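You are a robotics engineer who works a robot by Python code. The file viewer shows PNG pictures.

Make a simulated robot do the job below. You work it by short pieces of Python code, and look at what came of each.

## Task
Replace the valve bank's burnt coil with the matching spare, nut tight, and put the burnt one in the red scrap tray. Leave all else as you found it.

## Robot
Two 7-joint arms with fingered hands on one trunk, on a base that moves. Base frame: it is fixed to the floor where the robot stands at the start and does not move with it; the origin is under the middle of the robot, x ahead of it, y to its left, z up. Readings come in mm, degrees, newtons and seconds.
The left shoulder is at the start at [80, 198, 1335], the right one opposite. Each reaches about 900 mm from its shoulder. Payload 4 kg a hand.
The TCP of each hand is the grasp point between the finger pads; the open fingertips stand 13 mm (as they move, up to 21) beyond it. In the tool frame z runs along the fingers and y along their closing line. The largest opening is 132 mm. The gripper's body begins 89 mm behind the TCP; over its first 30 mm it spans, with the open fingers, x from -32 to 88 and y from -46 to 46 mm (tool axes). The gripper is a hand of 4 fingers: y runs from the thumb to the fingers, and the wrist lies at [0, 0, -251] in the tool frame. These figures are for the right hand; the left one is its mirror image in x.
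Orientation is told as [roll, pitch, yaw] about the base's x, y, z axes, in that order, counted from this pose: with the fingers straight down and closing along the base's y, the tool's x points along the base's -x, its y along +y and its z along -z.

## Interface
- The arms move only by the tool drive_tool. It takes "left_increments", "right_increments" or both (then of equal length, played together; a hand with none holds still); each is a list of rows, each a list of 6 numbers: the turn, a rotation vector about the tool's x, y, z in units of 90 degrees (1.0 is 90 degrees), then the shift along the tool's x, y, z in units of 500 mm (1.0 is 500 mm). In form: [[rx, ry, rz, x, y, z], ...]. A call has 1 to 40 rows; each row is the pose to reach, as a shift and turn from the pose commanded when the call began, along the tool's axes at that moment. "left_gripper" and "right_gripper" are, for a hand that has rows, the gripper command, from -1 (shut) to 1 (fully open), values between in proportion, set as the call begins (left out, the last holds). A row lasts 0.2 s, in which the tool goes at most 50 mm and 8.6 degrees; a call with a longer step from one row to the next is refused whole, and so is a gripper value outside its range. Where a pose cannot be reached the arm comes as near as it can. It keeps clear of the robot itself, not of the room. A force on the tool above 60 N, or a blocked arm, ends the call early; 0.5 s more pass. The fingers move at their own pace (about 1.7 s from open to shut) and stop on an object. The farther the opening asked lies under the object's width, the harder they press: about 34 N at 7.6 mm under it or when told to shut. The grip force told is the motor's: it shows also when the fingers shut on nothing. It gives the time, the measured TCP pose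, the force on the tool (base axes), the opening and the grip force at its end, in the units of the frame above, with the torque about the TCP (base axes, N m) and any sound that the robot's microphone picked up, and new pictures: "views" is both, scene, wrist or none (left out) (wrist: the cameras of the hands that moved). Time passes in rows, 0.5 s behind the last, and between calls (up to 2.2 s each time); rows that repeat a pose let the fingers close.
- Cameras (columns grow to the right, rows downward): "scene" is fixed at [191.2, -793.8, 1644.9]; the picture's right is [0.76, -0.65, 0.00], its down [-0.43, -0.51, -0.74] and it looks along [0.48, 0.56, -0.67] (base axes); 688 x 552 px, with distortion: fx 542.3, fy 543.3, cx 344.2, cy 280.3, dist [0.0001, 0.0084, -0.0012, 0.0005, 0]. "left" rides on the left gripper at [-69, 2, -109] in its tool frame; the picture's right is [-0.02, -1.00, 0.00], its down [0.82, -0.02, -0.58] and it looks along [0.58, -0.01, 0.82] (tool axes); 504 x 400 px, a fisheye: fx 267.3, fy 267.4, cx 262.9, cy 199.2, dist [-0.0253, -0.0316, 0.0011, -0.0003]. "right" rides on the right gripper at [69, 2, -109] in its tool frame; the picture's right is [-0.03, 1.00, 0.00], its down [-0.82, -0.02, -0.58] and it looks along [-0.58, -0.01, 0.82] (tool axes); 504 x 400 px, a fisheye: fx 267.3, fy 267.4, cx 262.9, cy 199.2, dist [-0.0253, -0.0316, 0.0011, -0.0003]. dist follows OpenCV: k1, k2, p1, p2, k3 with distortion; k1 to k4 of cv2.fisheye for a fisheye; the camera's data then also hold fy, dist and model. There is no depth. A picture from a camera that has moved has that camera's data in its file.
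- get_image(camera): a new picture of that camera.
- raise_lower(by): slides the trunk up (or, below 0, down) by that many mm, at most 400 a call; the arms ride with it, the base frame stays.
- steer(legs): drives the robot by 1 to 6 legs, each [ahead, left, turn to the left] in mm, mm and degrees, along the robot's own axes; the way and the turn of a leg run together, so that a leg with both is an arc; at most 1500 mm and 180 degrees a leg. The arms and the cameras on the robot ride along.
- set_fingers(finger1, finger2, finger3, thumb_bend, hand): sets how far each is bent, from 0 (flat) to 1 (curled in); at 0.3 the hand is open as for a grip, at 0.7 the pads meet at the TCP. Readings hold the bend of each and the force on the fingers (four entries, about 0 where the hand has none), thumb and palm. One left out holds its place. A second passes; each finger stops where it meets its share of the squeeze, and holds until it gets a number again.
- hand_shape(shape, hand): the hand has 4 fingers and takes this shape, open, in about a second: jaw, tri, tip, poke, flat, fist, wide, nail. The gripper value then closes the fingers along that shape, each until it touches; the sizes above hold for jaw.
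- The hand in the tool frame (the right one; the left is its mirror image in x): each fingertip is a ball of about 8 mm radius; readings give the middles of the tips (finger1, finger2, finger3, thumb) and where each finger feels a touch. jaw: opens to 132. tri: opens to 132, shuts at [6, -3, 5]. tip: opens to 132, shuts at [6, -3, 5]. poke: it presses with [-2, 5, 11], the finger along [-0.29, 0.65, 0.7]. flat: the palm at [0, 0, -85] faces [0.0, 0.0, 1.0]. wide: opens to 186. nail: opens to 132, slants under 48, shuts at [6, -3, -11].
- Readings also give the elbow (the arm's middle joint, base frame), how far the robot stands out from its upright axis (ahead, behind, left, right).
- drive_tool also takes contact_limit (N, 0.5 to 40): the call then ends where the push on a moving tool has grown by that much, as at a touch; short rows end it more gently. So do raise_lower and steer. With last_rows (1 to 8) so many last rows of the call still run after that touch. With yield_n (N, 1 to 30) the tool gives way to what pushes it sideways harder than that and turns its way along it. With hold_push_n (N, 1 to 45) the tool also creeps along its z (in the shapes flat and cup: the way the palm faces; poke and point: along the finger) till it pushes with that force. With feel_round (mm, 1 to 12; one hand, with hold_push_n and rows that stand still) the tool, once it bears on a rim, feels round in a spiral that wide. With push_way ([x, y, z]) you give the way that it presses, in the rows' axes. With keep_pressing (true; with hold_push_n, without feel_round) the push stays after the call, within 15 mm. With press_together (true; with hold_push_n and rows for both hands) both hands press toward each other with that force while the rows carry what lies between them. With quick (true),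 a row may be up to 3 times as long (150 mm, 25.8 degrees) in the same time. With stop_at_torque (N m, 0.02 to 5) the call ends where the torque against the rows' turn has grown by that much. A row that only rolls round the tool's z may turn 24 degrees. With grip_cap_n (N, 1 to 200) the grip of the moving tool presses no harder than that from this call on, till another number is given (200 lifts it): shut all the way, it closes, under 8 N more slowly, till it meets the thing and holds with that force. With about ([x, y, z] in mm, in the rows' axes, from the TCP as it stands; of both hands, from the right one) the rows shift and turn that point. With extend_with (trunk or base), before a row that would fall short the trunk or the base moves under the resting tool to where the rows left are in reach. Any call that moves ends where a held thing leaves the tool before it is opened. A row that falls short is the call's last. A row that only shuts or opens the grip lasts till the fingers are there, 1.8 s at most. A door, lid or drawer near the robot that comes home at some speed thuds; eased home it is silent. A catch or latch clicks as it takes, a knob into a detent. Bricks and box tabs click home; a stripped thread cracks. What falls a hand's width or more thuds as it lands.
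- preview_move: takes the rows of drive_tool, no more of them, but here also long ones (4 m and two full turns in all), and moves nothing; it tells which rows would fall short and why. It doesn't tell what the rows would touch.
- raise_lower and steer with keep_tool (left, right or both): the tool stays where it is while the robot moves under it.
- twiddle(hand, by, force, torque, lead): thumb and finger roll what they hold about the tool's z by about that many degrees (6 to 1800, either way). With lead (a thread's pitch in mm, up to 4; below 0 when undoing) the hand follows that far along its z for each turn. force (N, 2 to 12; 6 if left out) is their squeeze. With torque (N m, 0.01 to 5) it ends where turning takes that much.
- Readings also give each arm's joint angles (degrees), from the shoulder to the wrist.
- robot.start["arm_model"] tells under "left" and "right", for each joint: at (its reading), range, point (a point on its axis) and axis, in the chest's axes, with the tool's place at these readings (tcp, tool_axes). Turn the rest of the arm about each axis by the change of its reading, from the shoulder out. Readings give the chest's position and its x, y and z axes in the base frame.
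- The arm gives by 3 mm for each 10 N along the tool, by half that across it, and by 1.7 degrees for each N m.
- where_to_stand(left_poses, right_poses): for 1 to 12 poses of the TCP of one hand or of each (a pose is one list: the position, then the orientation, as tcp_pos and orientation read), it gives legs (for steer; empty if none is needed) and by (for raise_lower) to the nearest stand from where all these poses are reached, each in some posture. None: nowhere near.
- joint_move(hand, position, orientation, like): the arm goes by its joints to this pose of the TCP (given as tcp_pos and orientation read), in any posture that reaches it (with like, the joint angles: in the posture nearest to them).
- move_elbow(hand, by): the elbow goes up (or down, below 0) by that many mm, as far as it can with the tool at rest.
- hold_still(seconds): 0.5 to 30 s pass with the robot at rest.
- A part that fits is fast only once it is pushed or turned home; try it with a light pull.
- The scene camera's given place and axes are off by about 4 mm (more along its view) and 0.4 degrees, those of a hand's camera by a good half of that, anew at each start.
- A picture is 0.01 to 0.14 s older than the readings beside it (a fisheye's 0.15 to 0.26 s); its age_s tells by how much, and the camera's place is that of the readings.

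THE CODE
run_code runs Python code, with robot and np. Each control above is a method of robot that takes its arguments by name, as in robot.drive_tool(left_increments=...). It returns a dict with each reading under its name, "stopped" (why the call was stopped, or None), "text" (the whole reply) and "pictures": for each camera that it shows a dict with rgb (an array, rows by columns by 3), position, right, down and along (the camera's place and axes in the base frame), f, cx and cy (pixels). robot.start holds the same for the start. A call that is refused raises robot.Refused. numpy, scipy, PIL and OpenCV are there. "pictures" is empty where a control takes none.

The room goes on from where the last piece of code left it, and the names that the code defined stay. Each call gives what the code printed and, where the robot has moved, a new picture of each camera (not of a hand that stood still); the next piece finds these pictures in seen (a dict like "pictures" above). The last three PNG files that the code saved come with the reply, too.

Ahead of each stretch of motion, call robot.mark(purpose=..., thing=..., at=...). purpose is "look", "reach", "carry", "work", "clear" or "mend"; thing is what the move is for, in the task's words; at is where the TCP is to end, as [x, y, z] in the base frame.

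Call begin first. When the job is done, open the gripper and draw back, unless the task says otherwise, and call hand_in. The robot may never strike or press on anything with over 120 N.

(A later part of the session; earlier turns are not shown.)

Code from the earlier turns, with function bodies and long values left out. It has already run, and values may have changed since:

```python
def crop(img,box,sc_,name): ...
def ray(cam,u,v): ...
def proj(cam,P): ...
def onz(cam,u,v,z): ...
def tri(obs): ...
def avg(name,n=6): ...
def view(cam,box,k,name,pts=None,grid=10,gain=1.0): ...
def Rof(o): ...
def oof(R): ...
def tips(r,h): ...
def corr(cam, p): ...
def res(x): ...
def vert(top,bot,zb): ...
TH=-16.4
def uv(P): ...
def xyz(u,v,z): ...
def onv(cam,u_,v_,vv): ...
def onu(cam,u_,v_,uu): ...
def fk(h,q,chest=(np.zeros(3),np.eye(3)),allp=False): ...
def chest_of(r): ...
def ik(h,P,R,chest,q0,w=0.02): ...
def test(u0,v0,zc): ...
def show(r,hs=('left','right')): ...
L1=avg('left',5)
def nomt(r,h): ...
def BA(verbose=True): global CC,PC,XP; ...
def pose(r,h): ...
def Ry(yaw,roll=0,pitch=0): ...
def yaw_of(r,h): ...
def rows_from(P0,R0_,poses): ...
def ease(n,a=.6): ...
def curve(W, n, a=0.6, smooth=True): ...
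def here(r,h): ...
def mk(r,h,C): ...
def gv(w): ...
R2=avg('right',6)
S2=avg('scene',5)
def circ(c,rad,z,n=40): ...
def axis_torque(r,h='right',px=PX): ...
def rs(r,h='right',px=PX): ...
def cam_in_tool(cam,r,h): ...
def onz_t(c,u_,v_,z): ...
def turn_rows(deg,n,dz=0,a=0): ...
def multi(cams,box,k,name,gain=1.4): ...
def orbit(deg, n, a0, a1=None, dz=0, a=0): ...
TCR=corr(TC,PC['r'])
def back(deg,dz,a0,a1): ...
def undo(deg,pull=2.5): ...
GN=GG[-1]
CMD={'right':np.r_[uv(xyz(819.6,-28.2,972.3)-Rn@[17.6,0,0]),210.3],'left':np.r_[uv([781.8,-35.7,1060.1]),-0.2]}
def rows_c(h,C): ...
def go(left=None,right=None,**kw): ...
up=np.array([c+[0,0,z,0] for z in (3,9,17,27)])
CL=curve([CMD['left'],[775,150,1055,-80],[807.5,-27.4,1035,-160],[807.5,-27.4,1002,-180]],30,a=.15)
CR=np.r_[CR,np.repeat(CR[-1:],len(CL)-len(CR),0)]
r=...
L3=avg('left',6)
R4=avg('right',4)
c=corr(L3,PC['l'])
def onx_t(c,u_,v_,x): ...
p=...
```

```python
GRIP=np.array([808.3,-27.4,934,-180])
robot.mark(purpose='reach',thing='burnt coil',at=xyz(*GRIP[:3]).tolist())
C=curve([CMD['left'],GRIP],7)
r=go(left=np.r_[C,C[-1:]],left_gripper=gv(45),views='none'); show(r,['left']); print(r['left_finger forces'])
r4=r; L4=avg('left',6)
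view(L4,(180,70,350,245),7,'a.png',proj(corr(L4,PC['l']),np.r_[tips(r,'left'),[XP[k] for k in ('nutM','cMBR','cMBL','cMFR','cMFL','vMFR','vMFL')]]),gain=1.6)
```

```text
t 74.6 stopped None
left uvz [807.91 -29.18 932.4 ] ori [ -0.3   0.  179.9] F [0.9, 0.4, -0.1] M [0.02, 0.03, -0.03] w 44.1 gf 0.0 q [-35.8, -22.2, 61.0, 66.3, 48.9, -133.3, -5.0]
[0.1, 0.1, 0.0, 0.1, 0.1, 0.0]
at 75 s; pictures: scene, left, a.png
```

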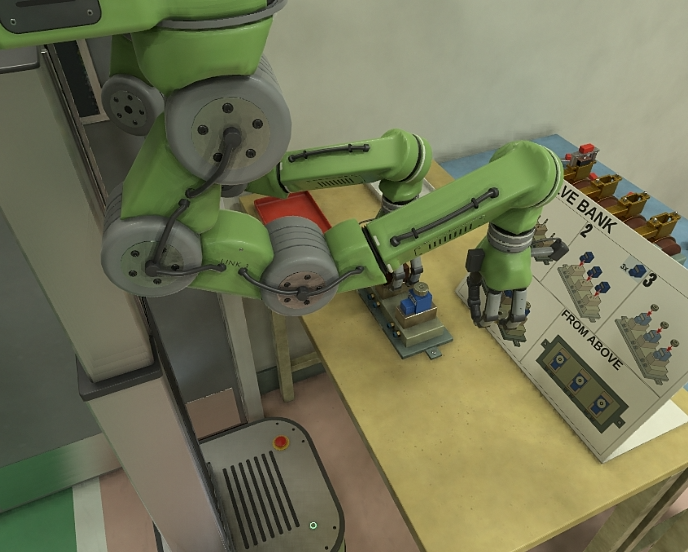

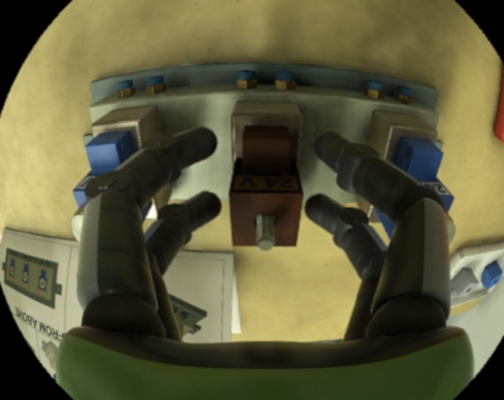

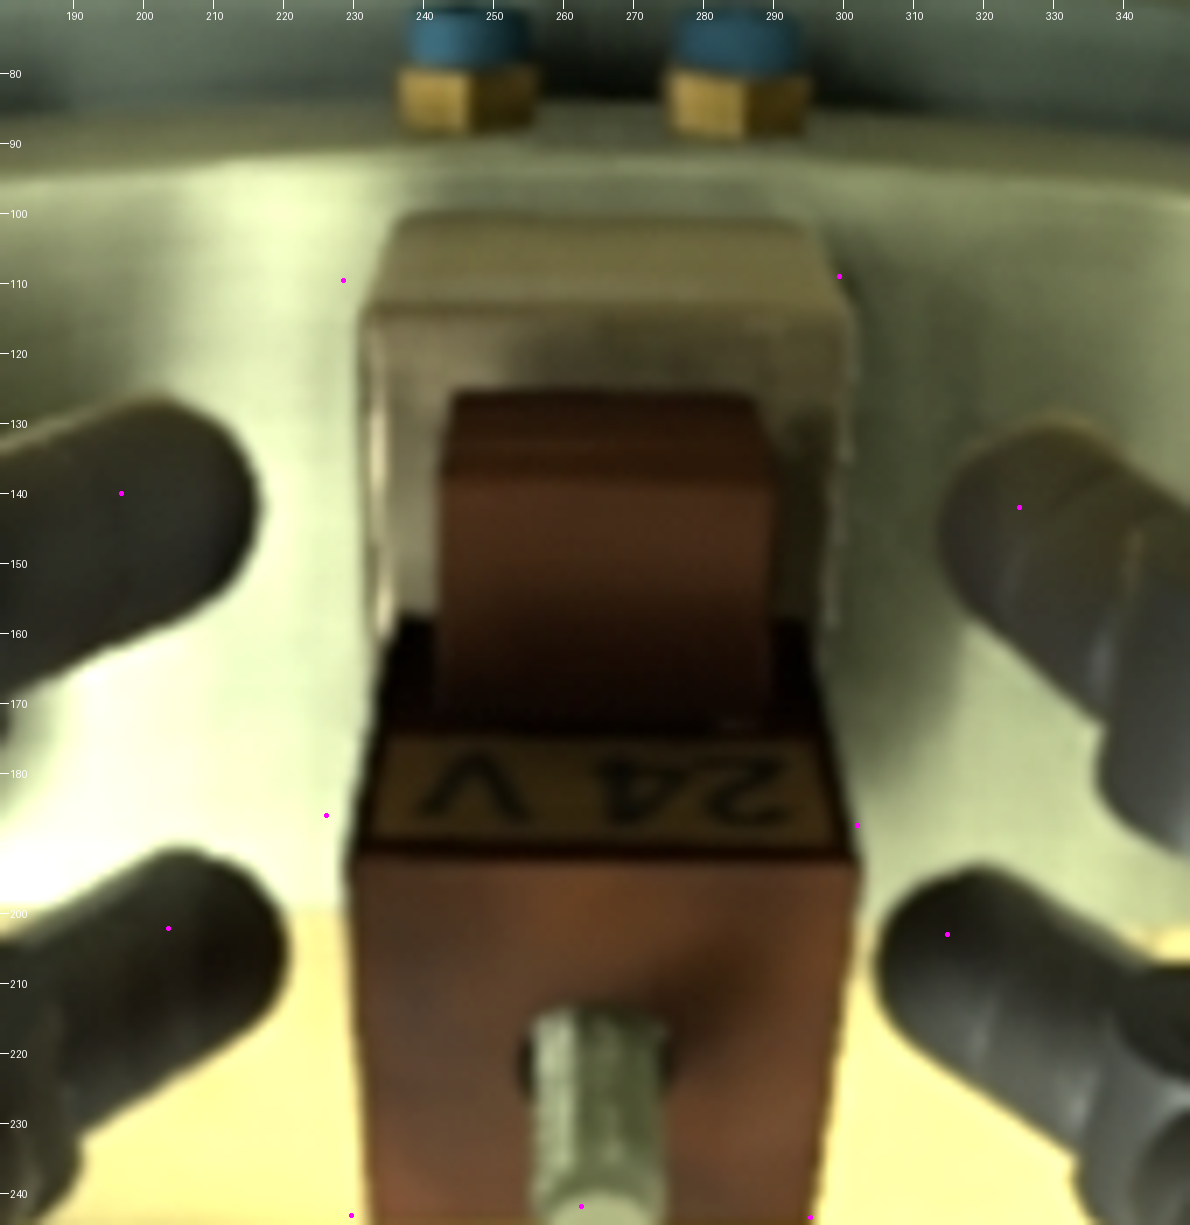

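```python
robot.mark(purpose='work',thing='burnt coil',at=xyz(*(GRIP[:3]+[0,0,72])).tolist())
r=go(left=np.array([GRIP]*3),left_gripper=-1,grip_cap_n=24,views='none'); show(r,['left']); print(r['left_finger forces'],r['left_fingertips'],r.get('left_touch'),r['left_mean force'])
r5=r; L5=avg('left',6)
view(L5,(190,90,340,265),6,'a.png',gain=1.8)
```

```text
t 76.5 stopped None
left uvz [807.85 -28.99 932.  ] ori [ -0.3   0.  179.9] F [1.3, 0.1, -0.5] M [0.02, 0.0, 0.01] w 21.1 gf 24.3 q [-35.8, -22.2, 60.9, 66.4, 48.9, -133.2, -5.1]
[20.6, 22.4, 21.5, 0.1, 22.4, 0.1] [[-17.8, 16.2, 4.6], [17.3, 19.7, 4.6], [17.5, -20.5, 4.0], [-18.0, -16.3, 5.0]] [[-17.5, 10.7, 4.3], [18.4, 16.4, 4.9], [18.2, -15.6, 5.4], [-18.6, -11.5, 5.1]] [0.01, 0.15, 0.2]
at 77 s; pictures: scene, left, a.png
```

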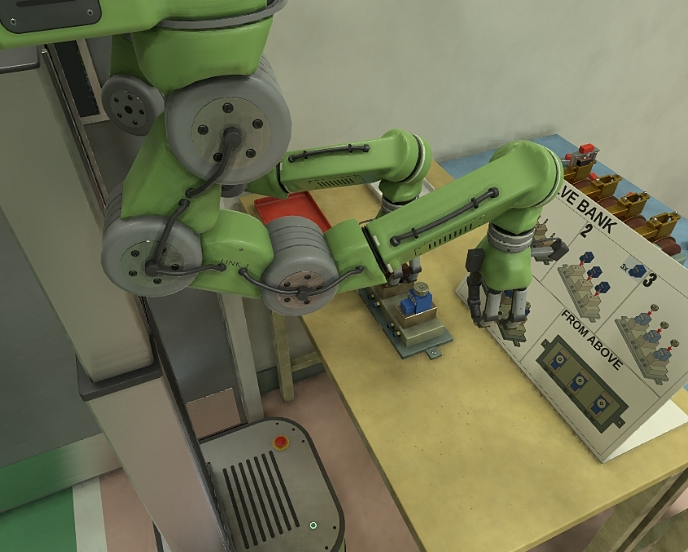

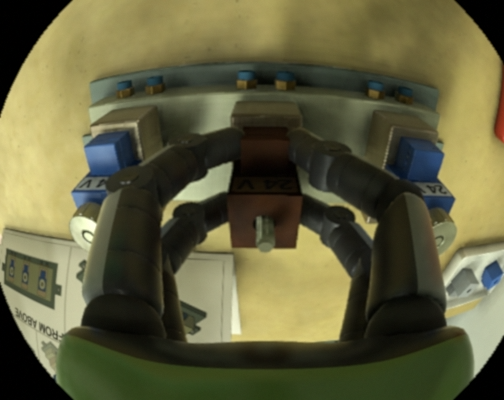

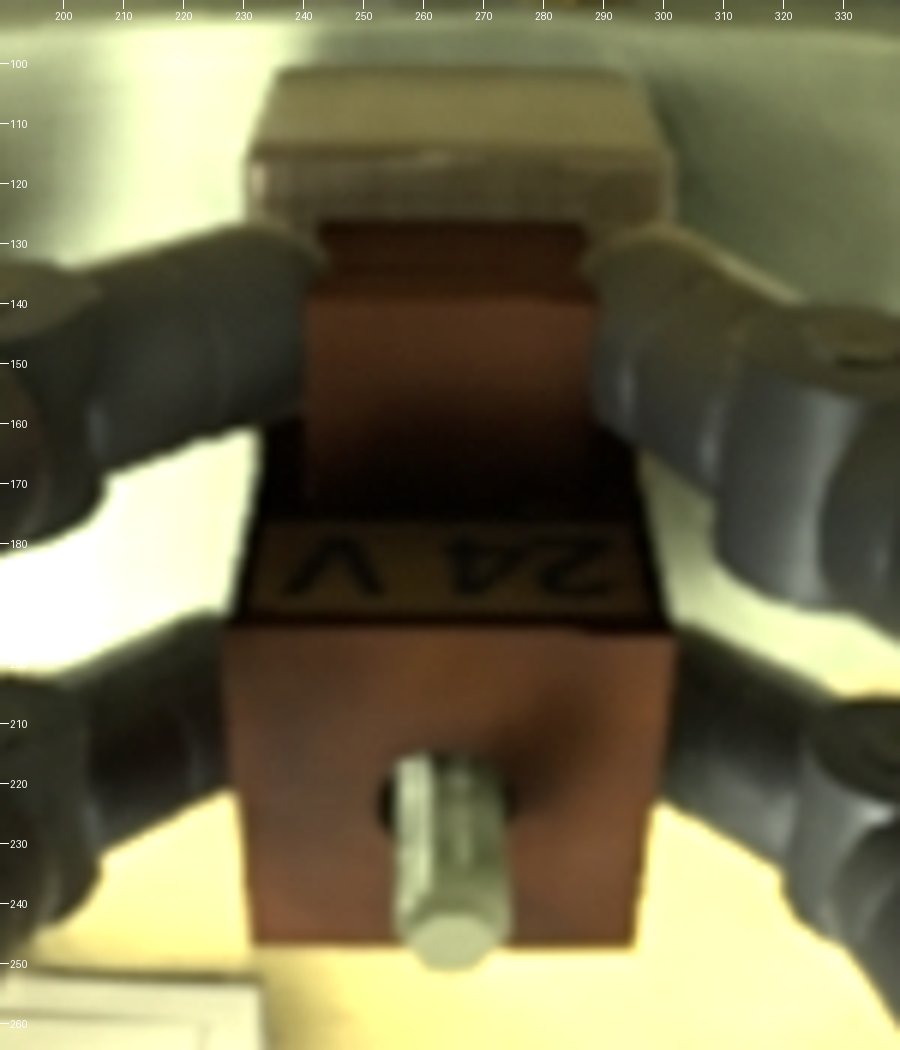

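```python
C=curve([GRIP,GRIP+[0,0,68,0]],14,a=0)
r=go(left=C,contact_limit=18,views='none'); show(r,['left']); print(r['left_finger forces'],r.get('left_touch'))
r6=r; L6=avg('left',6); R5=avg('right',5)
view(L6,(190,50,340,265),5,'a.png',gain=1.8); view(R5,(20,130,170,300),6,'b.png',gain=1.4)
```

```text
t 79.8 stopped None
left uvz [ 807.84  -26.81 1002.5 ] ori [ -0.3   0.  179.9] F [-0.3, -0.2, -1.3] M [0.01, 0.03, 0.02] w 21.1 gf 23.8 q [-35.6, -26.7, 76.8, 61.8, 58.8, -146.5, 4.6]
[21.4, 22.9, 21.7, 0.1, 22.6, 0.1] [[-18.2, 11.2, 4.8], [17.6, 16.1, 5.2], [17.2, -15.9, 4.6], [-17.9, -11.3, 5.7]]
at 80 s; pictures: scene, left, a.png, b.png
```

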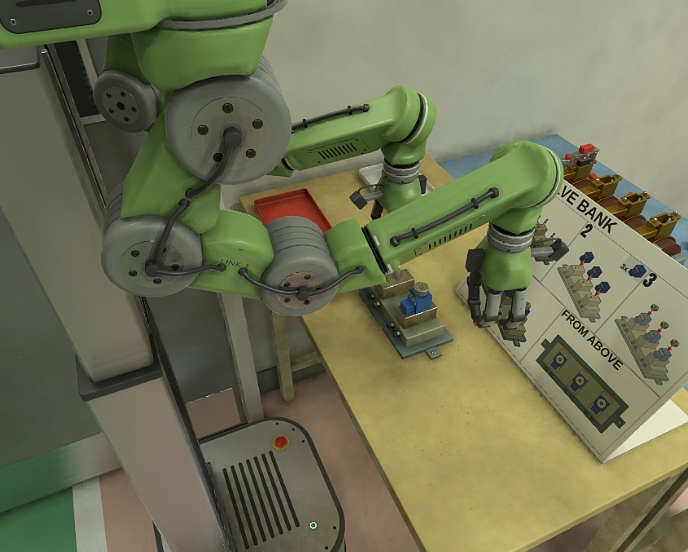

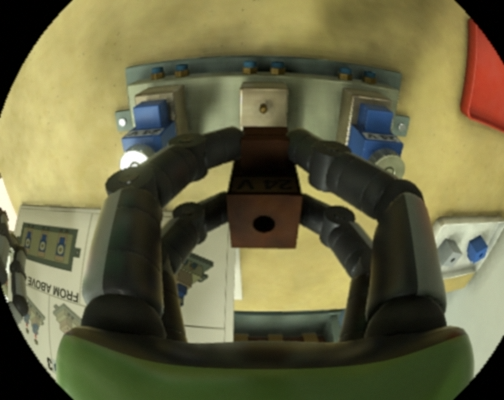

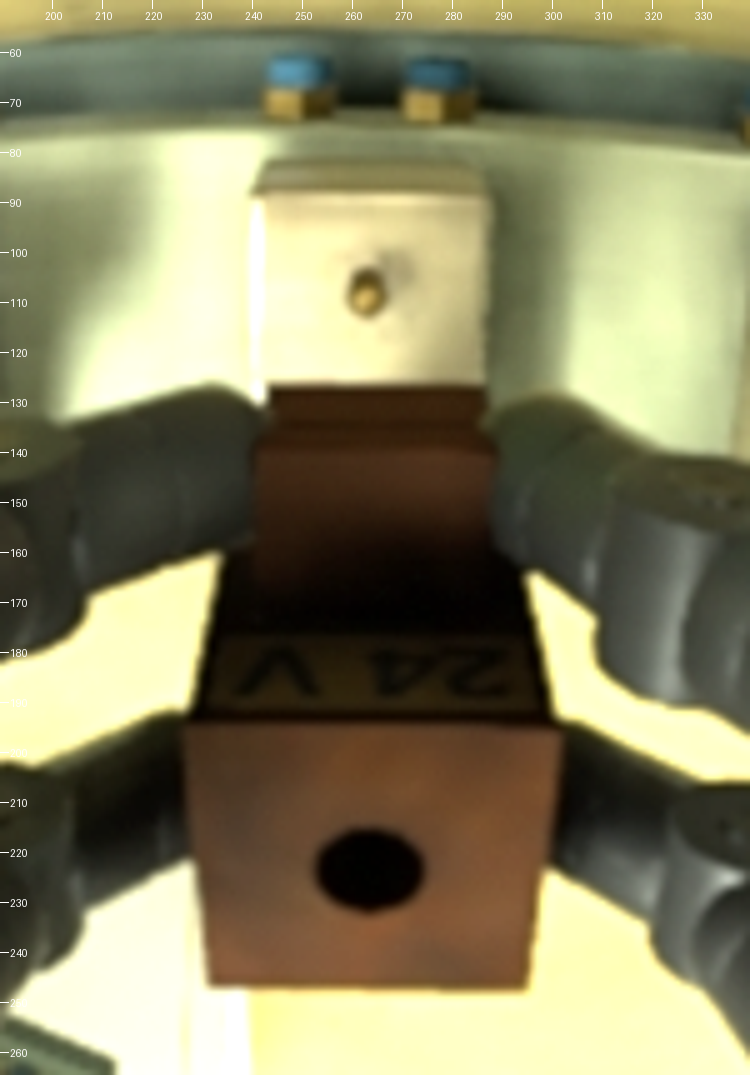

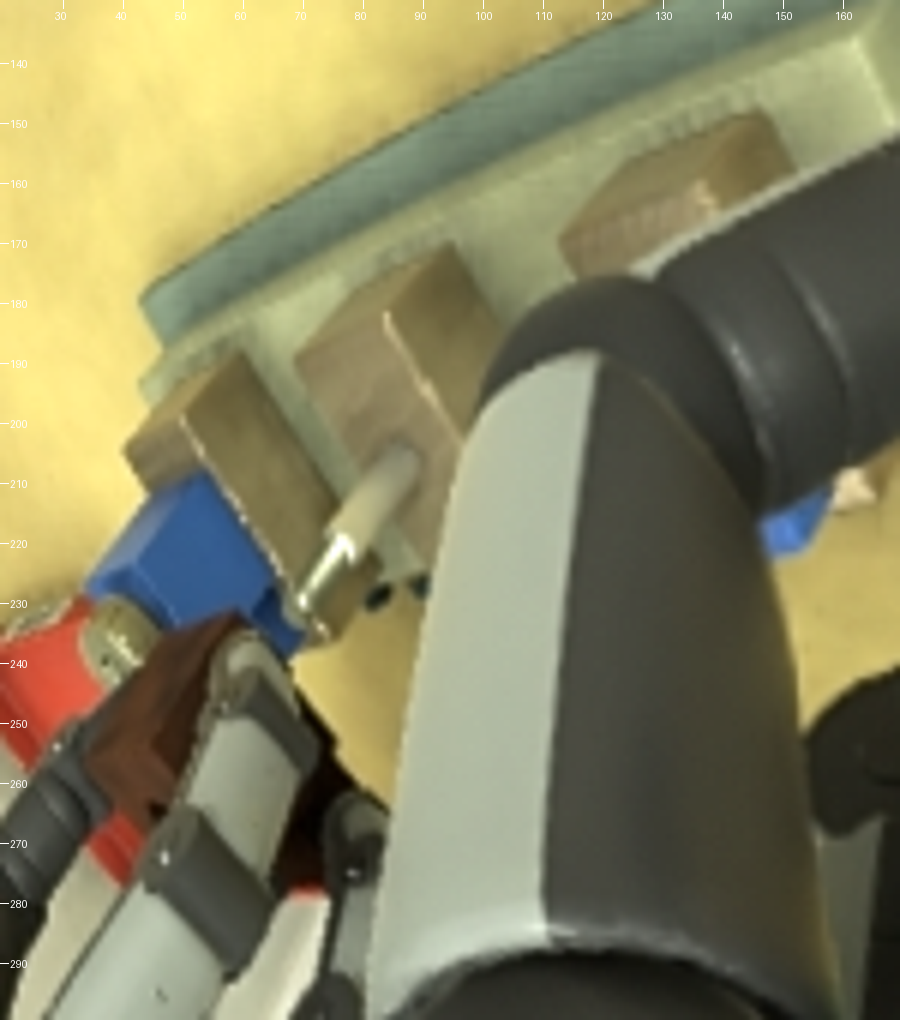

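```python
S=CC['S0']
print('red rim',[tri([(S,*a),(CC['L1'],*b)]) and (uv(tri([(S,*a),(CC['L1'],*b)])[0]),round(tri([(S,*a),(CC['L1'],*b)])[1][0],1)) for a,b in [((305,188),(94,88)),((333.5,230.5),(244,71)),((278,246),(242,177))]])
print('red',[uv(onz(S,*p,872)) for p in [(253.5,200),(305,188),(333.5,230.5),(278,246)]])
print('white',[uv(onz(S,*p,872)) for p in [(358.5,169),(404.5,158.5),(440.5,194.5),(392.5,208.5)]])
print('spare top',[uv(onz(S,*p,887)) for p in [(381.5,169.3),(390.2,173.3),(397.8,168.3),(389,164.3),(389.7,168.8)]])
print('grey',uv(onz(S,405,185.5,887)))
C=curve([CMD['left'],[800,0,1012,-173],[745,200,1010,-115],[728,295,960,-85],[728,295,885,-85]],20,a=.25)
print(np.abs(np.diff(np.r_[[CMD['left']],C],axis=0)).max(0)); print(C)
print(robot.preview_move(left_increments=rows_c('left',C))['text'])
```

```text
red rim [(array([786.7 , 403.17, 874.41]), 1.0), (array([785.18, 209.28, 875.25]), 1.9), (array([650.43, 212.18, 873.1 ]), 0.2)]
red [array([653.46, 408.26, 872.  ]), array([788.29, 405.38, 872.  ]), array([785.31, 214.39, 872.  ]), array([650.67, 213.72, 872.  ])]
white [array([950.15, 431.2 , 872.  ]), array([1087.  ,  427.94,  872.  ]), array([1085.43,  238.46,  872.  ]), array([948.95, 235.03, 872.  ])]
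spare top [array([993.35, 382.87, 887.  ]), array([1004.98,  356.33,  887.  ]), array([1034.19,  369.64,  887.  ]), array([1022.47,  396.75,  887.  ]), array([1013.87,  376.21,  887.  ])]
grey [1012.41  290.75  887.  ]
[ 5.91 22.26 22.45  6.53]
[[ 803.71  -12.11 1007.08 -176.05]
 [ 799.44    2.74 1009.42 -171.97]
 [ 795.16   17.99 1010.37 -167.65]
 [ 790.65   34.22 1010.85 -163.  ]
 [ 785.8    51.72 1011.1  -157.97]
 [ 780.6    70.58 1011.17 -152.52]
 [ 775.05   90.73 1011.09 -146.69]
 [ 769.2   111.99 1010.88 -140.52]
 [ 763.29  133.95 1009.96 -134.12]
 [ 757.45  156.21 1008.24 -127.59]
 [ 751.84  178.29 1005.51 -121.06]
 [ 746.66  199.72 1001.51 -114.66]
 [ 742.02  220.08  996.12 -108.49]
 [ 738.07  239.03  989.15 -102.66]
 [ 734.92  256.32  980.03  -97.21]
 [ 732.07  272.27  968.57  -92.18]
 [ 729.47  286.76  951.56  -87.6 ]
 [ 728.21  293.84  929.11  -85.37]
 [ 728.    295.    906.74  -85.  ]
 [ 728.    295.    885.    -85.  ]]
left hand would fall short: row 13, 14, 15, 16, 17, 18, 19, 20 (row 13: the arm would meet the robot's body; short by 8.0 mm and 2.0 degrees; another posture of the arm reaches the last pose; with extend_with the robot looks for a place from which the rows are in reach)
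left fingertips at the last pose, as now bent (base frame): [[793.0, 57.0, 880.0], [804.0, 91.0, 880.0], [764.0, 99.0, 880.0], [762.0, 63.0, 880.0]]
at 80 s; pictures: scene
```

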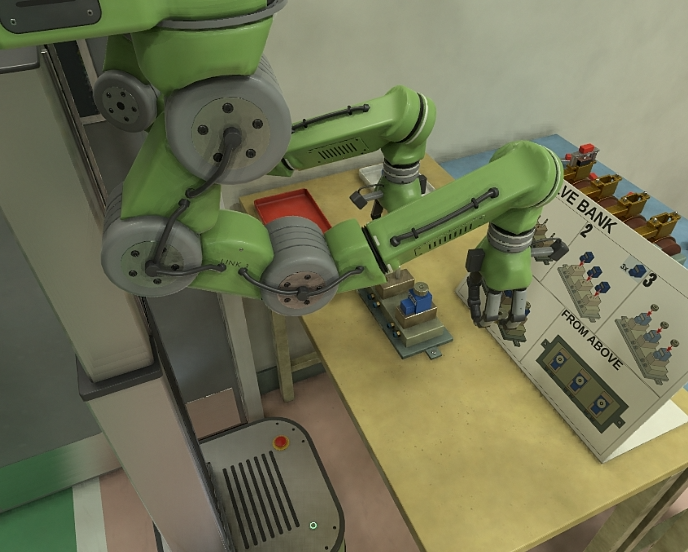

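```python
def prev(h,C):
    t=robot.preview_move(**{h+'_increments':rows_c(h,C)})['text'].split('\n')[0]; return t[:170]
for e in ([740,300,-85],[745,340,-85],[740,360,-85],[752,330,-150],[755,280,-160],[735,330,-85]):
    C=curve([CMD['left'],[812,0,1008,-176],[812,200,1000,(e[2]-180)/2],[e[0]+5,e[1],940,e[2]],[e[0],e[1],872,e[2]]],20,a=.25)
    print(e,prev('left',C))
```

```text
[740, 300, -85] every row is in reach
[745, 340, -85] every row is in reach
[740, 360, -85] every row is in reach
[752, 330, -150] every row is in reach
[755, 280, -160] every row is in reach
[735, 330, -85] every row is in reach
at 80 s; pictures: scene
```

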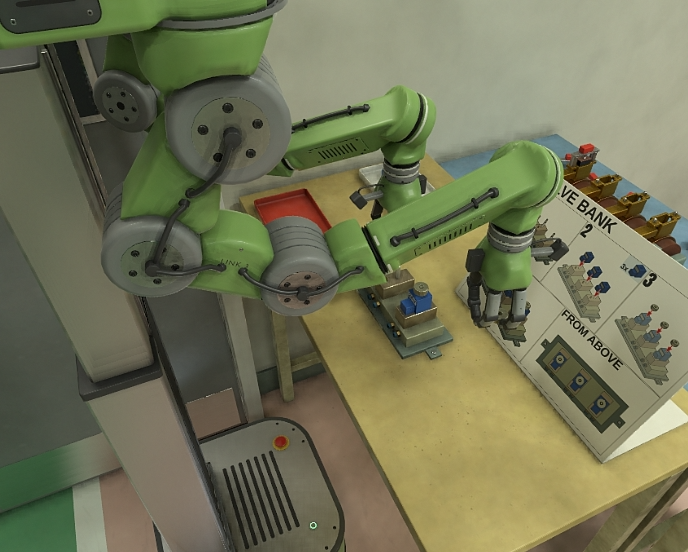

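```python
e=[732,305,-85]
C=curve([CMD['left'],[812,0,1010,-175],[810,200,1003,-128],[e[0]+4,e[1],945,e[2]],[e[0],e[1],880,e[2]]],19,a=.3)
print(np.abs(np.diff(np.r_[[CMD['left']],C],axis=0)).max(0)); t=prev('left',C); print(t); print(C[-6:])
if 'short' not in t:
    robot.mark(purpose='carry',thing='burnt coil',at=xyz(e[0],e[1],870).tolist())
    r=go(left=C,views='none'); show(r,['left'])
    C=curve([CMD['left'],CMD['left']-[0,0,15,0]],6,a=0)
    r=go(left=C,contact_limit=2.5,views='none'); show(r,['left'])
```

```text
[10.26 26.25 21.58  7.02]
left hand would fall short: row 12 (row 12: the arm would meet the robot's body; short by 22.0 mm and 7.0 degrees; another posture of the arm reaches the last pose; with 
[[761.02 269.42 963.74 -99.57]
 [751.78 282.28 953.8  -94.3 ]
 [743.25 293.89 941.76 -89.55]
 [735.93 303.04 922.5  -85.8 ]
 [733.29 305.   900.92 -85.  ]
 [732.   305.   880.   -85.  ]]
at 80 s; pictures: scene
```

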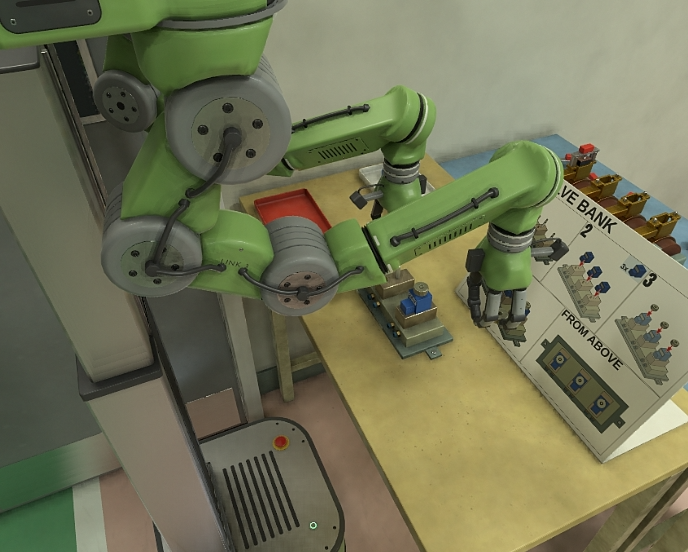

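```python
e=[735,325,-85]
C=curve([CMD['left'],[814,0,1009,-175],[820,205,998,-130],[e[0]+5,e[1],940,e[2]],[e[0],e[1],880,e[2]]],20,a=.3)
print(np.abs(np.diff(np.r_[[CMD['left']],C],axis=0)).max(0)); t=prev('left',C); print(t); print(C[:9])
if 'short' not in t:
    robot.mark(purpose='carry',thing='burnt coil',at=xyz(e[0],e[1],870).tolist())
    r=go(left=C,views='none'); show(r,['left'])
    if not r['stopped']:
        C=curve([CMD['left'],CMD['left']-[0,0,15,0]],6,a=0)
        r=go(left=C,contact_limit=2.5,views='none'); show(r,['left'])
```

```text
[10.3  26.23 20.06  6.6 ]
every row is in reach
[[ 811.71   -8.8  1005.96 -176.51]
 [ 813.29    9.24 1006.81 -172.77]
 [ 814.33   28.02 1006.65 -168.75]
 [ 815.2    48.35 1006.03 -164.34]
 [ 816.     70.64 1005.1  -159.48]
 [ 816.78   95.01 1003.9  -154.14]
 [ 817.23  121.07 1002.31 -148.35]
 [ 816.13  147.3   999.75 -142.18]
 [ 813.26  173.02  996.13 -135.72]]
STOPPED stopped in row 13 (left hand): the arm was blocked (arm near the robot's body); the commanded pose is now the measured one
t 83.0 stopped stopped in row 13 (left hand): the arm was blocked (arm near the robot's body); the commanded pose is now the measured one
left uvz [803.18 215.33 986.2 ] ori [  -0.2   -0.3 -123.7] F [0.3, 0.6, -1.0] M [0.0, -0.01, -0.01] w 21.1 gf 24.6 q [5.3, -47.8, 82.3, 75.3, 56.0, -142.6, 17.1]
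at 83 s; pictures: scene, left
```

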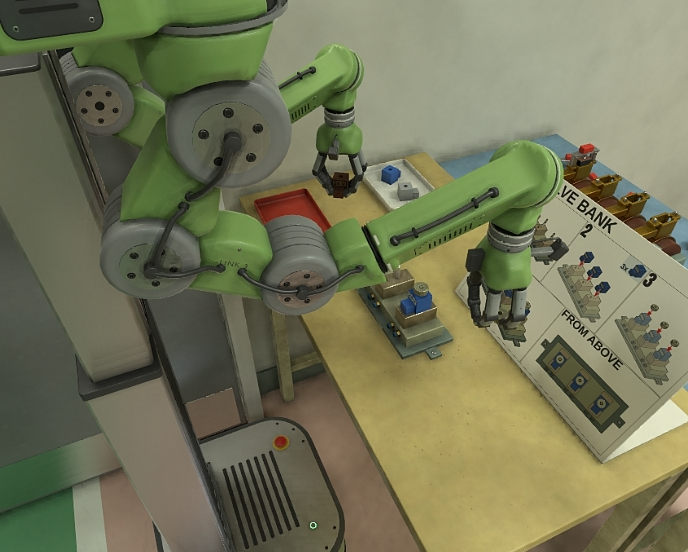

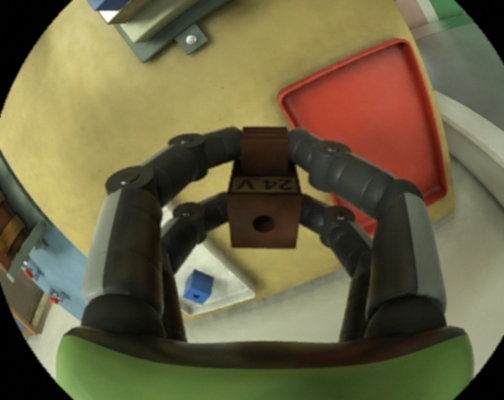

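```python
print(r['text'])
CMD['left']=here(r,'left')
ch=chest_of(r); q=np.array(r['left_joint angles'])
print([uv(p) for p in fk('left',q,ch,True)[2]])
for P in ([803,215,986],[780,280,950],[750,320,920],[740,325,872],[755,330,872]):
    for j2 in (-20,-35,-48):
        q0=q.copy(); q0[1]=j2
        qq,e_=ik('left',xyz(*P),Ry(-100),ch,q0,w=np.array([0,.3,0,0])); print(P,qq.round(0),round(e_,1),uv(fk('left',qq,ch,True)[2][2]),uv(fk('left',qq,ch,True)[2][3]))
```

```text
time_s: 83.0
left_tcp_pos: [831.3, -20.2, 986.2]
left_orientation: [-0.2, -0.3, -140.1]
left_wrist_force: [0.3, 0.6, -1.0]
left_moment: [0.0, -0.01, -0.01]
left_grip_width: 21.1
left_gripper_force: 24.6
left_shape: jaw
left_bend: [0.66, 0.63, 0.62, 0.65]
left_finger forces: [21.4, 22.7, 21.7, 0.1, 22.3, 0.0]
left_fingertips: [[-17.8, 16.2, 4.6], [17.3, 19.7, 4.6], [17.5, -20.5, 4.0], [-18.0, -16.3, 5.0]]
left_touch: [[-17.8, 10.6, 4.2], [17.8, 16.3, 5.2], [18.3, -16.0, 5.5], [-18.6, -11.3, 4.9]]
left_joint angles: [5.3, -47.8, 82.3, 75.3, 56.0, -142.6, 17.1]
left_elbow: [540.0, 38.8, 1167.2]
right_tcp_pos: [742.2, -489.4, 1018.1]
right_orientation: [-0.2, 0.1, 148.8]
right_wrist_force: [0.0, 0.6, -0.5]
right_moment: [0.05, 0.01, 0.0]
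right_grip_width: 14.5
right_gripper_force: 13.5
right_shape: tip
right_bend: [0.65, 0.72, 0.71, 0.63]
right_finger forces: [12.1, 0.1, 0.1, 0.0, 12.1, 0.1]
right_fingertips: [[18.0, 15.9, 4.7], [-19.1, 3.7, 4.7], [-17.6, -5.9, 5.3], [18.2, -18.4, 3.6]]
right_touch: [[18.3, 10.6, 5.2], -, -, [16.6, -12.1, 3.7]]
right_joint angles: [9.0, -37.4, 89.5, 59.7, 122.0, 145.5, -142.3]
right_elbow: [474.2, -360.1, 1191.8]
left joints allow a turn about the tool's z of: [200.0, -160.0]
trunk travel left (down, up): [-809.0, 31.0]
robot x, y, heading: [402.9, -131.0, -16.8]
stands out: [521.0, 275.0, 285.0, 314.0]
chest position: [407.0, -128.8, 1399.2]
chest axes: [[0.9586, -0.2848, -0.0015], [0.2848, 0.9586, 0.0003], [0.0014, -0.0007, 1.0]]
stops so far: 1
stopped in row 13 (left hand): the arm was blocked (arm near the robot's body); the commanded pose is now the measured one
[array([ 505.67,  188.53, 1499.44]), array([ 505.61,  188.55, 1399.44]), array([ 381.66,  177.39, 1286.61]), array([ 506.01,  188.64, 1168.62]), array([ 609.66,  197.97, 1167.75]), array([ 804.11,  215.55, 1238.04]), array([ 803.54,  215.33, 1168.04])]
[803, 215, 986] [   5.  -34.   60.   92.   74. -164.   59.] 0.6 [ 412.49  180.3  1259.87] [ 518.01  189.72 1124.62]
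[803, 215, 986] [   5.  -35.   62.   91.   72. -162.   57.] 0.0 [ 409.62  180.04 1261.84] [ 517.05  189.64 1128.13]
[803, 215, 986] [   5.  -48.   82.   76.   55. -142.   40.] 0.0 [ 381.25  177.49 1287.05] [ 504.87  188.54 1168.26]
[780, 280, 950] [  19.  -24.   36.  106.   74. -164.   46.] 0.2 [ 441.4   167.19 1245.69] [ 508.48  189.6  1089.13]
[780, 280, 950] [  19.  -35.   55.   93.   61. -148.   32.] 0.0 [ 414.2   158.11 1261.83] [ 500.09  186.79 1115.84]
[780, 280, 950] [  19.  -48.   76.   78.   49. -133.   21.] 0.0 [ 387.18  149.08 1287.03] [ 491.84  184.02 1155.36]
[750, 320, 920] [  28.  -20.   22.  113.   65. -154.   27.] 0.0 [ 455.01  161.37 1241.58] [ 493.01  181.88 1075.3 ]
[750, 320, 920] [  28.  -35.   48.   96.   54. -140.   16.] 0.0 [ 420.76  142.93 1261.83] [ 485.52  177.83 1106.58]
[750, 320, 920] [  28.  -48.   70.   80.   45. -127.    7.] 0.0 [ 395.68  129.42 1287.02] [ 480.45  175.08 1144.75]
[740, 325, 872] [  30.  -20.   17.  110.   51. -135.   10.] 0.0 [ 455.96  159.68 1241.58] [ 478.26  172.73 1071.74]
[740, 325, 872] [  30.  -35.   44.   92.   44. -126.    4.] 0.0 [ 422.34  140.1  1261.82] [ 475.16  170.91 1101.28]
[740, 325, 872] [  30.  -48.   67.   74.   38. -115.   -2.] 0.0 [ 397.73  125.75 1287.02] [ 474.87  170.72 1140.26]
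[755, 330, 872] [  30.  -20.   22.  104.   50. -134.   10.] 0.0 [ 455.63  160.24 1241.58] [ 491.13  180.44 1074.71]
[755, 330, 872] [  30.  -35.   49.   85.   43. -124.    4.] 0.0 [ 421.8   141.04 1261.82] [ 488.09  178.7  1107.88]
[755, 330, 872] [  30.  -48.   74.   66.   36. -112.   -3.] 0.0 [ 397.03  126.97 1287.02] [ 488.87  179.12 1151.53]
at 83 s; pictures: none, as the robot has not moved
```

```python
robot.mark(purpose='mend',thing='left elbow, to reach the red scrap tray',at=r['left_tcp_pos'])
r=robot.move_elbow(hand='left',by=-40); show(r,['left'])
e=[738,320,-85]
C=curve([CMD['left'],[e[0]+10,e[1]-8,935,e[2]-5],[e[0],e[1],880,e[2]]],10,a=.4)
print(np.abs(np.diff(np.r_[[CMD['left']],C],axis=0)).max(0)); t=prev('left',C); print(t)
if 'short' not in t:
    robot.mark(purpose='carry',thing='burnt coil',at=xyz(e[0],e[1],870).tolist())
    r=go(left=C,views='none'); show(r,['left'])
    if not r['stopped']:
        C=curve([CMD['left'],CMD['left']-[0,0,15,0]],6,a=0)
        r=go(left=C,contact_limit=2.5,views='none'); show(r,['left'])
```

```text
t 83.9 stopped None
left uvz [802.89 215.25 986.4 ] ori [  -0.1   -0.3 -123.8] F [0.6, 0.1, -1.0] M [-0.02, 0.05, 0.0] w 21.0 gf 24.1 q [5.3, -46.8, 81.0, 76.9, 57.9, -145.0, 19.0]
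[ 9.49 16.4  18.51  5.74]
every row is in reach
STOPPED stopped in row 3 (left hand): the arm was blocked (arm near the robot's body); the commanded pose is now the measured one
t 85.3 stopped stopped in row 3 (left hand): the arm was blocked (arm near the robot's body); the commanded pose is now the measured one
left uvz [799.9 222.6 984.3] ori [  -0.4   -0.6 -121.7] F [-0.6, -1.0, -1.3] M [-0.02, -0.01, 0.02] w 21.0 gf 24.1 q [6.6, -47.3, 81.0, 76.9, 57.4, -144.4, 19.3]
at 85 s; pictures: scene, left
```

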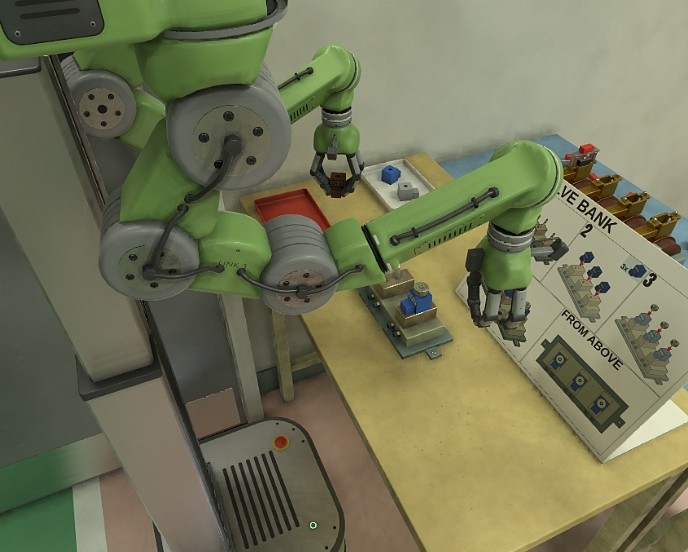

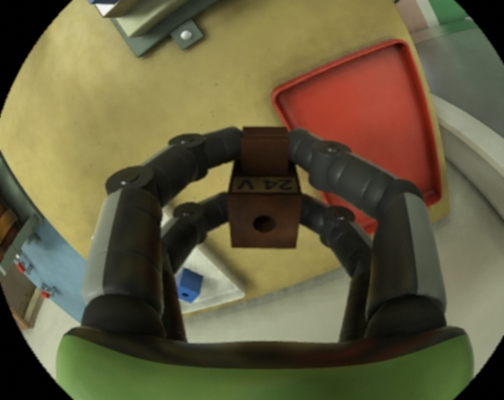

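```python
CMD['left']=here(r,'left')
ch=chest_of(r); q=np.array(r['left_joint angles'])
tgt=np.array([738,315,912,-85]); q0=q.copy(); q0[1]=-25
qq,e_=ik('left',xyz(*tgt[:3]),Ry(tgt[3]),ch,q0,w=np.array([0,.3,0,0])); print(qq,e_)
for t in np.linspace(0,1,9):
    P,R,pts=fk('left',q+(qq-q)*t,ch,True); print(uv(P),'tilt %.1f'%np.degrees(np.arccos(-R[2,2])),uv(pts[2]),uv(pts[3]))
S3=avg('scene',2); view(S3,(0,0,400,400),3,'a.png',proj(corr(S3,PC['s']),fk('left',q,ch,True)[2]),grid=0,gain=1.3)
```

```text
[  28.42  -25.     26.79  111.31   60.98 -148.96   37.7 ] 2.280206549061351e-11
[798.57 222.36 984.4 ] tilt 0.4 [ 381.84  175.6  1281.89] [ 504.27  189.46 1162.17]
[793.58 235.82 971.88] tilt 0.4 [ 388.25  170.69 1276.02] [ 501.38  188.98 1148.02]
[787.72 248.83 960.26] tilt 0.3 [ 395.12  166.41 1270.43] [ 498.26  188.17 1134.78]
[781.04 261.34 949.59] tilt 0.3 [ 402.37  162.8  1265.14] [ 494.98  187.01 1122.48]
[773.62 273.3  939.92] tilt 0.2 [ 409.94  159.91 1260.16] [ 491.61  185.46 1111.19]
[765.54 284.68 931.29] tilt 0.1 [ 417.76  157.75 1255.5 ] [ 488.2   183.53 1100.94]
code45:6: RuntimeWarning: invalid value encountered in arccos
  P,R,pts=fk('left',q+(qq-q)*t,ch,True); print(uv(P),'tilt %.1f'%np.degrees(np.arccos(-R[2,2])),uv(pts[2]),uv(pts[3]))
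[756.85 295.43 923.74] tilt nan [ 425.76  156.34 1251.17] [ 484.82  181.21 1091.77]
[747.65 305.54 917.3 ] tilt nan [ 433.87  155.71 1247.19] [ 481.53  178.52 1083.72]
[738. 315. 912.] tilt nan [ 442.    155.86 1243.56] [ 478.4   175.46 1076.81]
at 85 s; pictures: a.png
```

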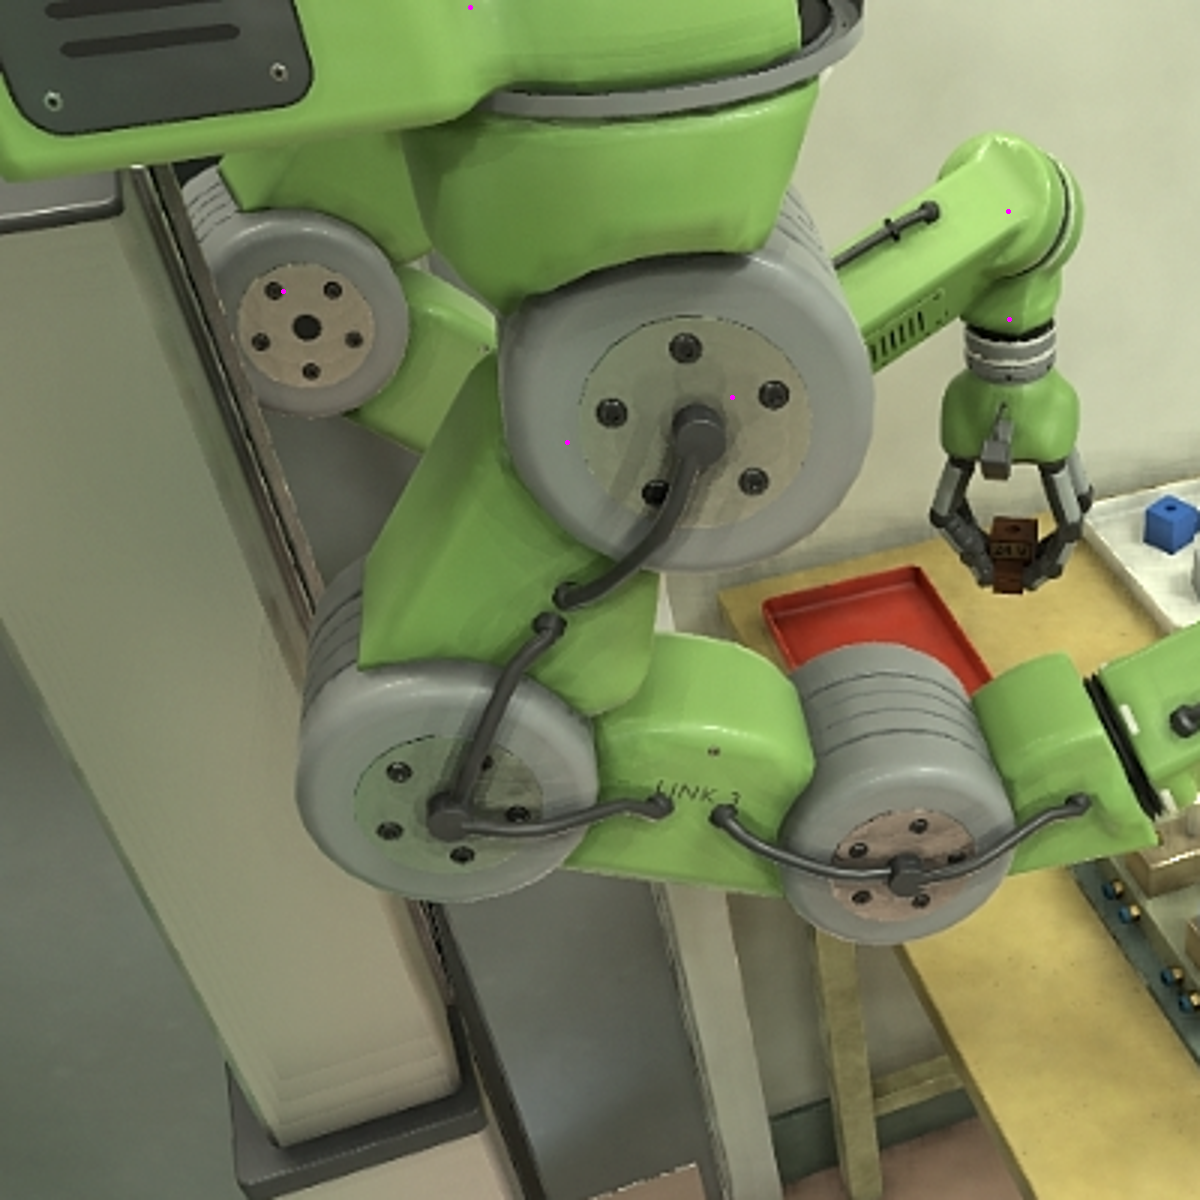

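```python
tgt=np.array([738,315,925,-85])
qq,e_=ik('left',xyz(*tgt[:3]),Ry(tgt[3]),ch,q0,w=np.array([0,.3,0,0])); print(qq,e_)
robot.mark(purpose='carry',thing='burnt coil',at=xyz(738,315,870).tolist())
try:
    r=robot.joint_move(hand='left',position=xyz(*tgt[:3]).tolist(),orientation=[0,0,tgt[3]+TH],like=qq.tolist()); show(r); print(r['text'].split('\n')[-1])
    if not r['stopped']: CMD['left']=tgt.astype(float)
except robot.Refused as e: print('refused',e)
```

```text
[  28.42  -25.     28.11  112.35   66.17 -155.05   42.88] 3.2791022300966354e-13
t 86.6 stopped stopped (left hand): the arm was blocked (arm near the robot's body); the commanded pose is now the measured one
left uvz [788.54 213.   944.9 ] ori [  -0.5   -0.6 -112. ] F [-0.2, 0.2, -1.1] M [0.0, 0.01, 0.0] w 21.0 gf 24.1 q [5.1, -47.0, 73.7, 79.8, 51.8, -136.6, 24.6]
right uvz [ 850.83 -260.37 1018.6 ] ori [ -0.2   0.1 165.2] F [-0.8, 0.4, -1.1] M [0.02, -0.03, 0.0] w 14.5 gf 14.0 q [9.0, -38.8, 93.2, 57.1, 122.6, 144.7, -141.7]
stopped (left hand): the arm was blocked (arm near the robot's body); the commanded pose is now the measured one
at 87 s; pictures: scene, left
```

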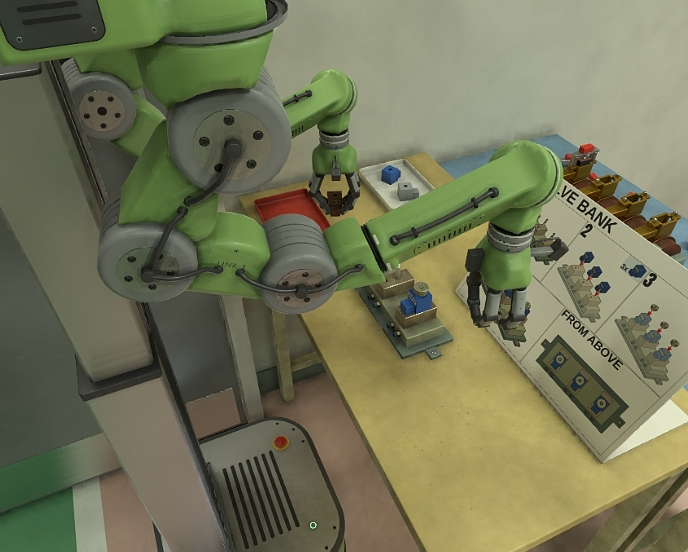

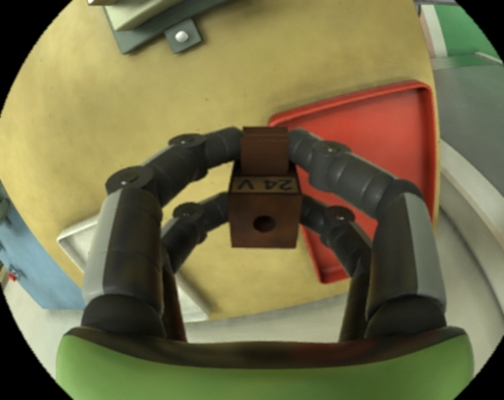

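```python
print(r['text'])
CMD['left']=here(r,'left')
S4=avg('scene',4); L7=avg('left',4)
view(L1,(110,170,300,350),6,'a.png',gain=1.6)
view(S4,(40,30,260,300),4,'b.png',gain=1.5,grid=20)
view(L7,(380,0,504,340),4,'c.png',gain=1.3,grid=20)
```

```text
time_s: 86.6
left_tcp_pos: [816.6, -18.3, 944.9]
left_orientation: [-0.5, -0.6, -128.4]
left_wrist_force: [-0.2, 0.2, -1.1]
left_moment: [0.0, 0.01, 0.0]
left_grip_width: 21.0
left_gripper_force: 24.1
left_shape: jaw
left_bend: [0.66, 0.63, 0.62, 0.65]
left_finger forces: [21.9, 22.4, 21.7, 0.0, 22.7, 0.0]
left_fingertips: [[-17.8, 16.2, 4.6], [17.3, 19.7, 4.6], [17.5, -20.5, 4.0], [-18.0, -16.3, 5.0]]
left_touch: [[-18.0, 10.7, 4.3], [18.0, 16.4, 5.3], [18.2, -16.1, 4.6], [-17.7, -11.3, 5.3]]
left_joint angles: [5.1, -47.0, 73.7, 79.8, 51.8, -136.6, 24.6]
left_elbow: [523.4, 42.1, 1144.8]
right_tcp_pos: [742.7, -490.0, 1018.6]
right_orientation: [-0.2, 0.1, 148.8]
right_wrist_force: [-0.8, 0.4, -1.1]
right_moment: [0.02, -0.03, 0.0]
right_grip_width: 14.5
right_gripper_force: 14.0
right_shape: tip
right_bend: [0.65, 0.72, 0.71, 0.63]
right_finger forces: [12.1, 0.0, 0.0, 0.1, 12.1, 0.0]
right_fingertips: [[18.0, 15.9, 4.7], [-19.1, 3.7, 4.7], [-17.6, -5.9, 5.3], [18.2, -18.4, 3.6]]
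right_touch: [[19.5, 10.5, 4.6], -, -, [17.0, -12.9, 3.9]]
right_joint angles: [9.0, -38.8, 93.2, 57.1, 122.6, 144.7, -141.7]
right_elbow: [473.2, -361.4, 1194.3]
trunk travel left (down, up): [-802.0, 38.0]
robot x, y, heading: [402.9, -131.0, -16.8]
stands out: [521.0, 275.0, 284.0, 314.0]
chest position: [407.7, -126.8, 1393.7]
chest axes: [[0.9586, -0.2848, -0.0015], [0.2848, 0.9586, 0.0001], [0.0014, -0.0005, 1.0]]
stops so far: 3
stopped (left hand): the arm was blocked (arm near the robot's body); the commanded pose is now the measured one
at 87 s; pictures: a.png, b.png, c.png
```

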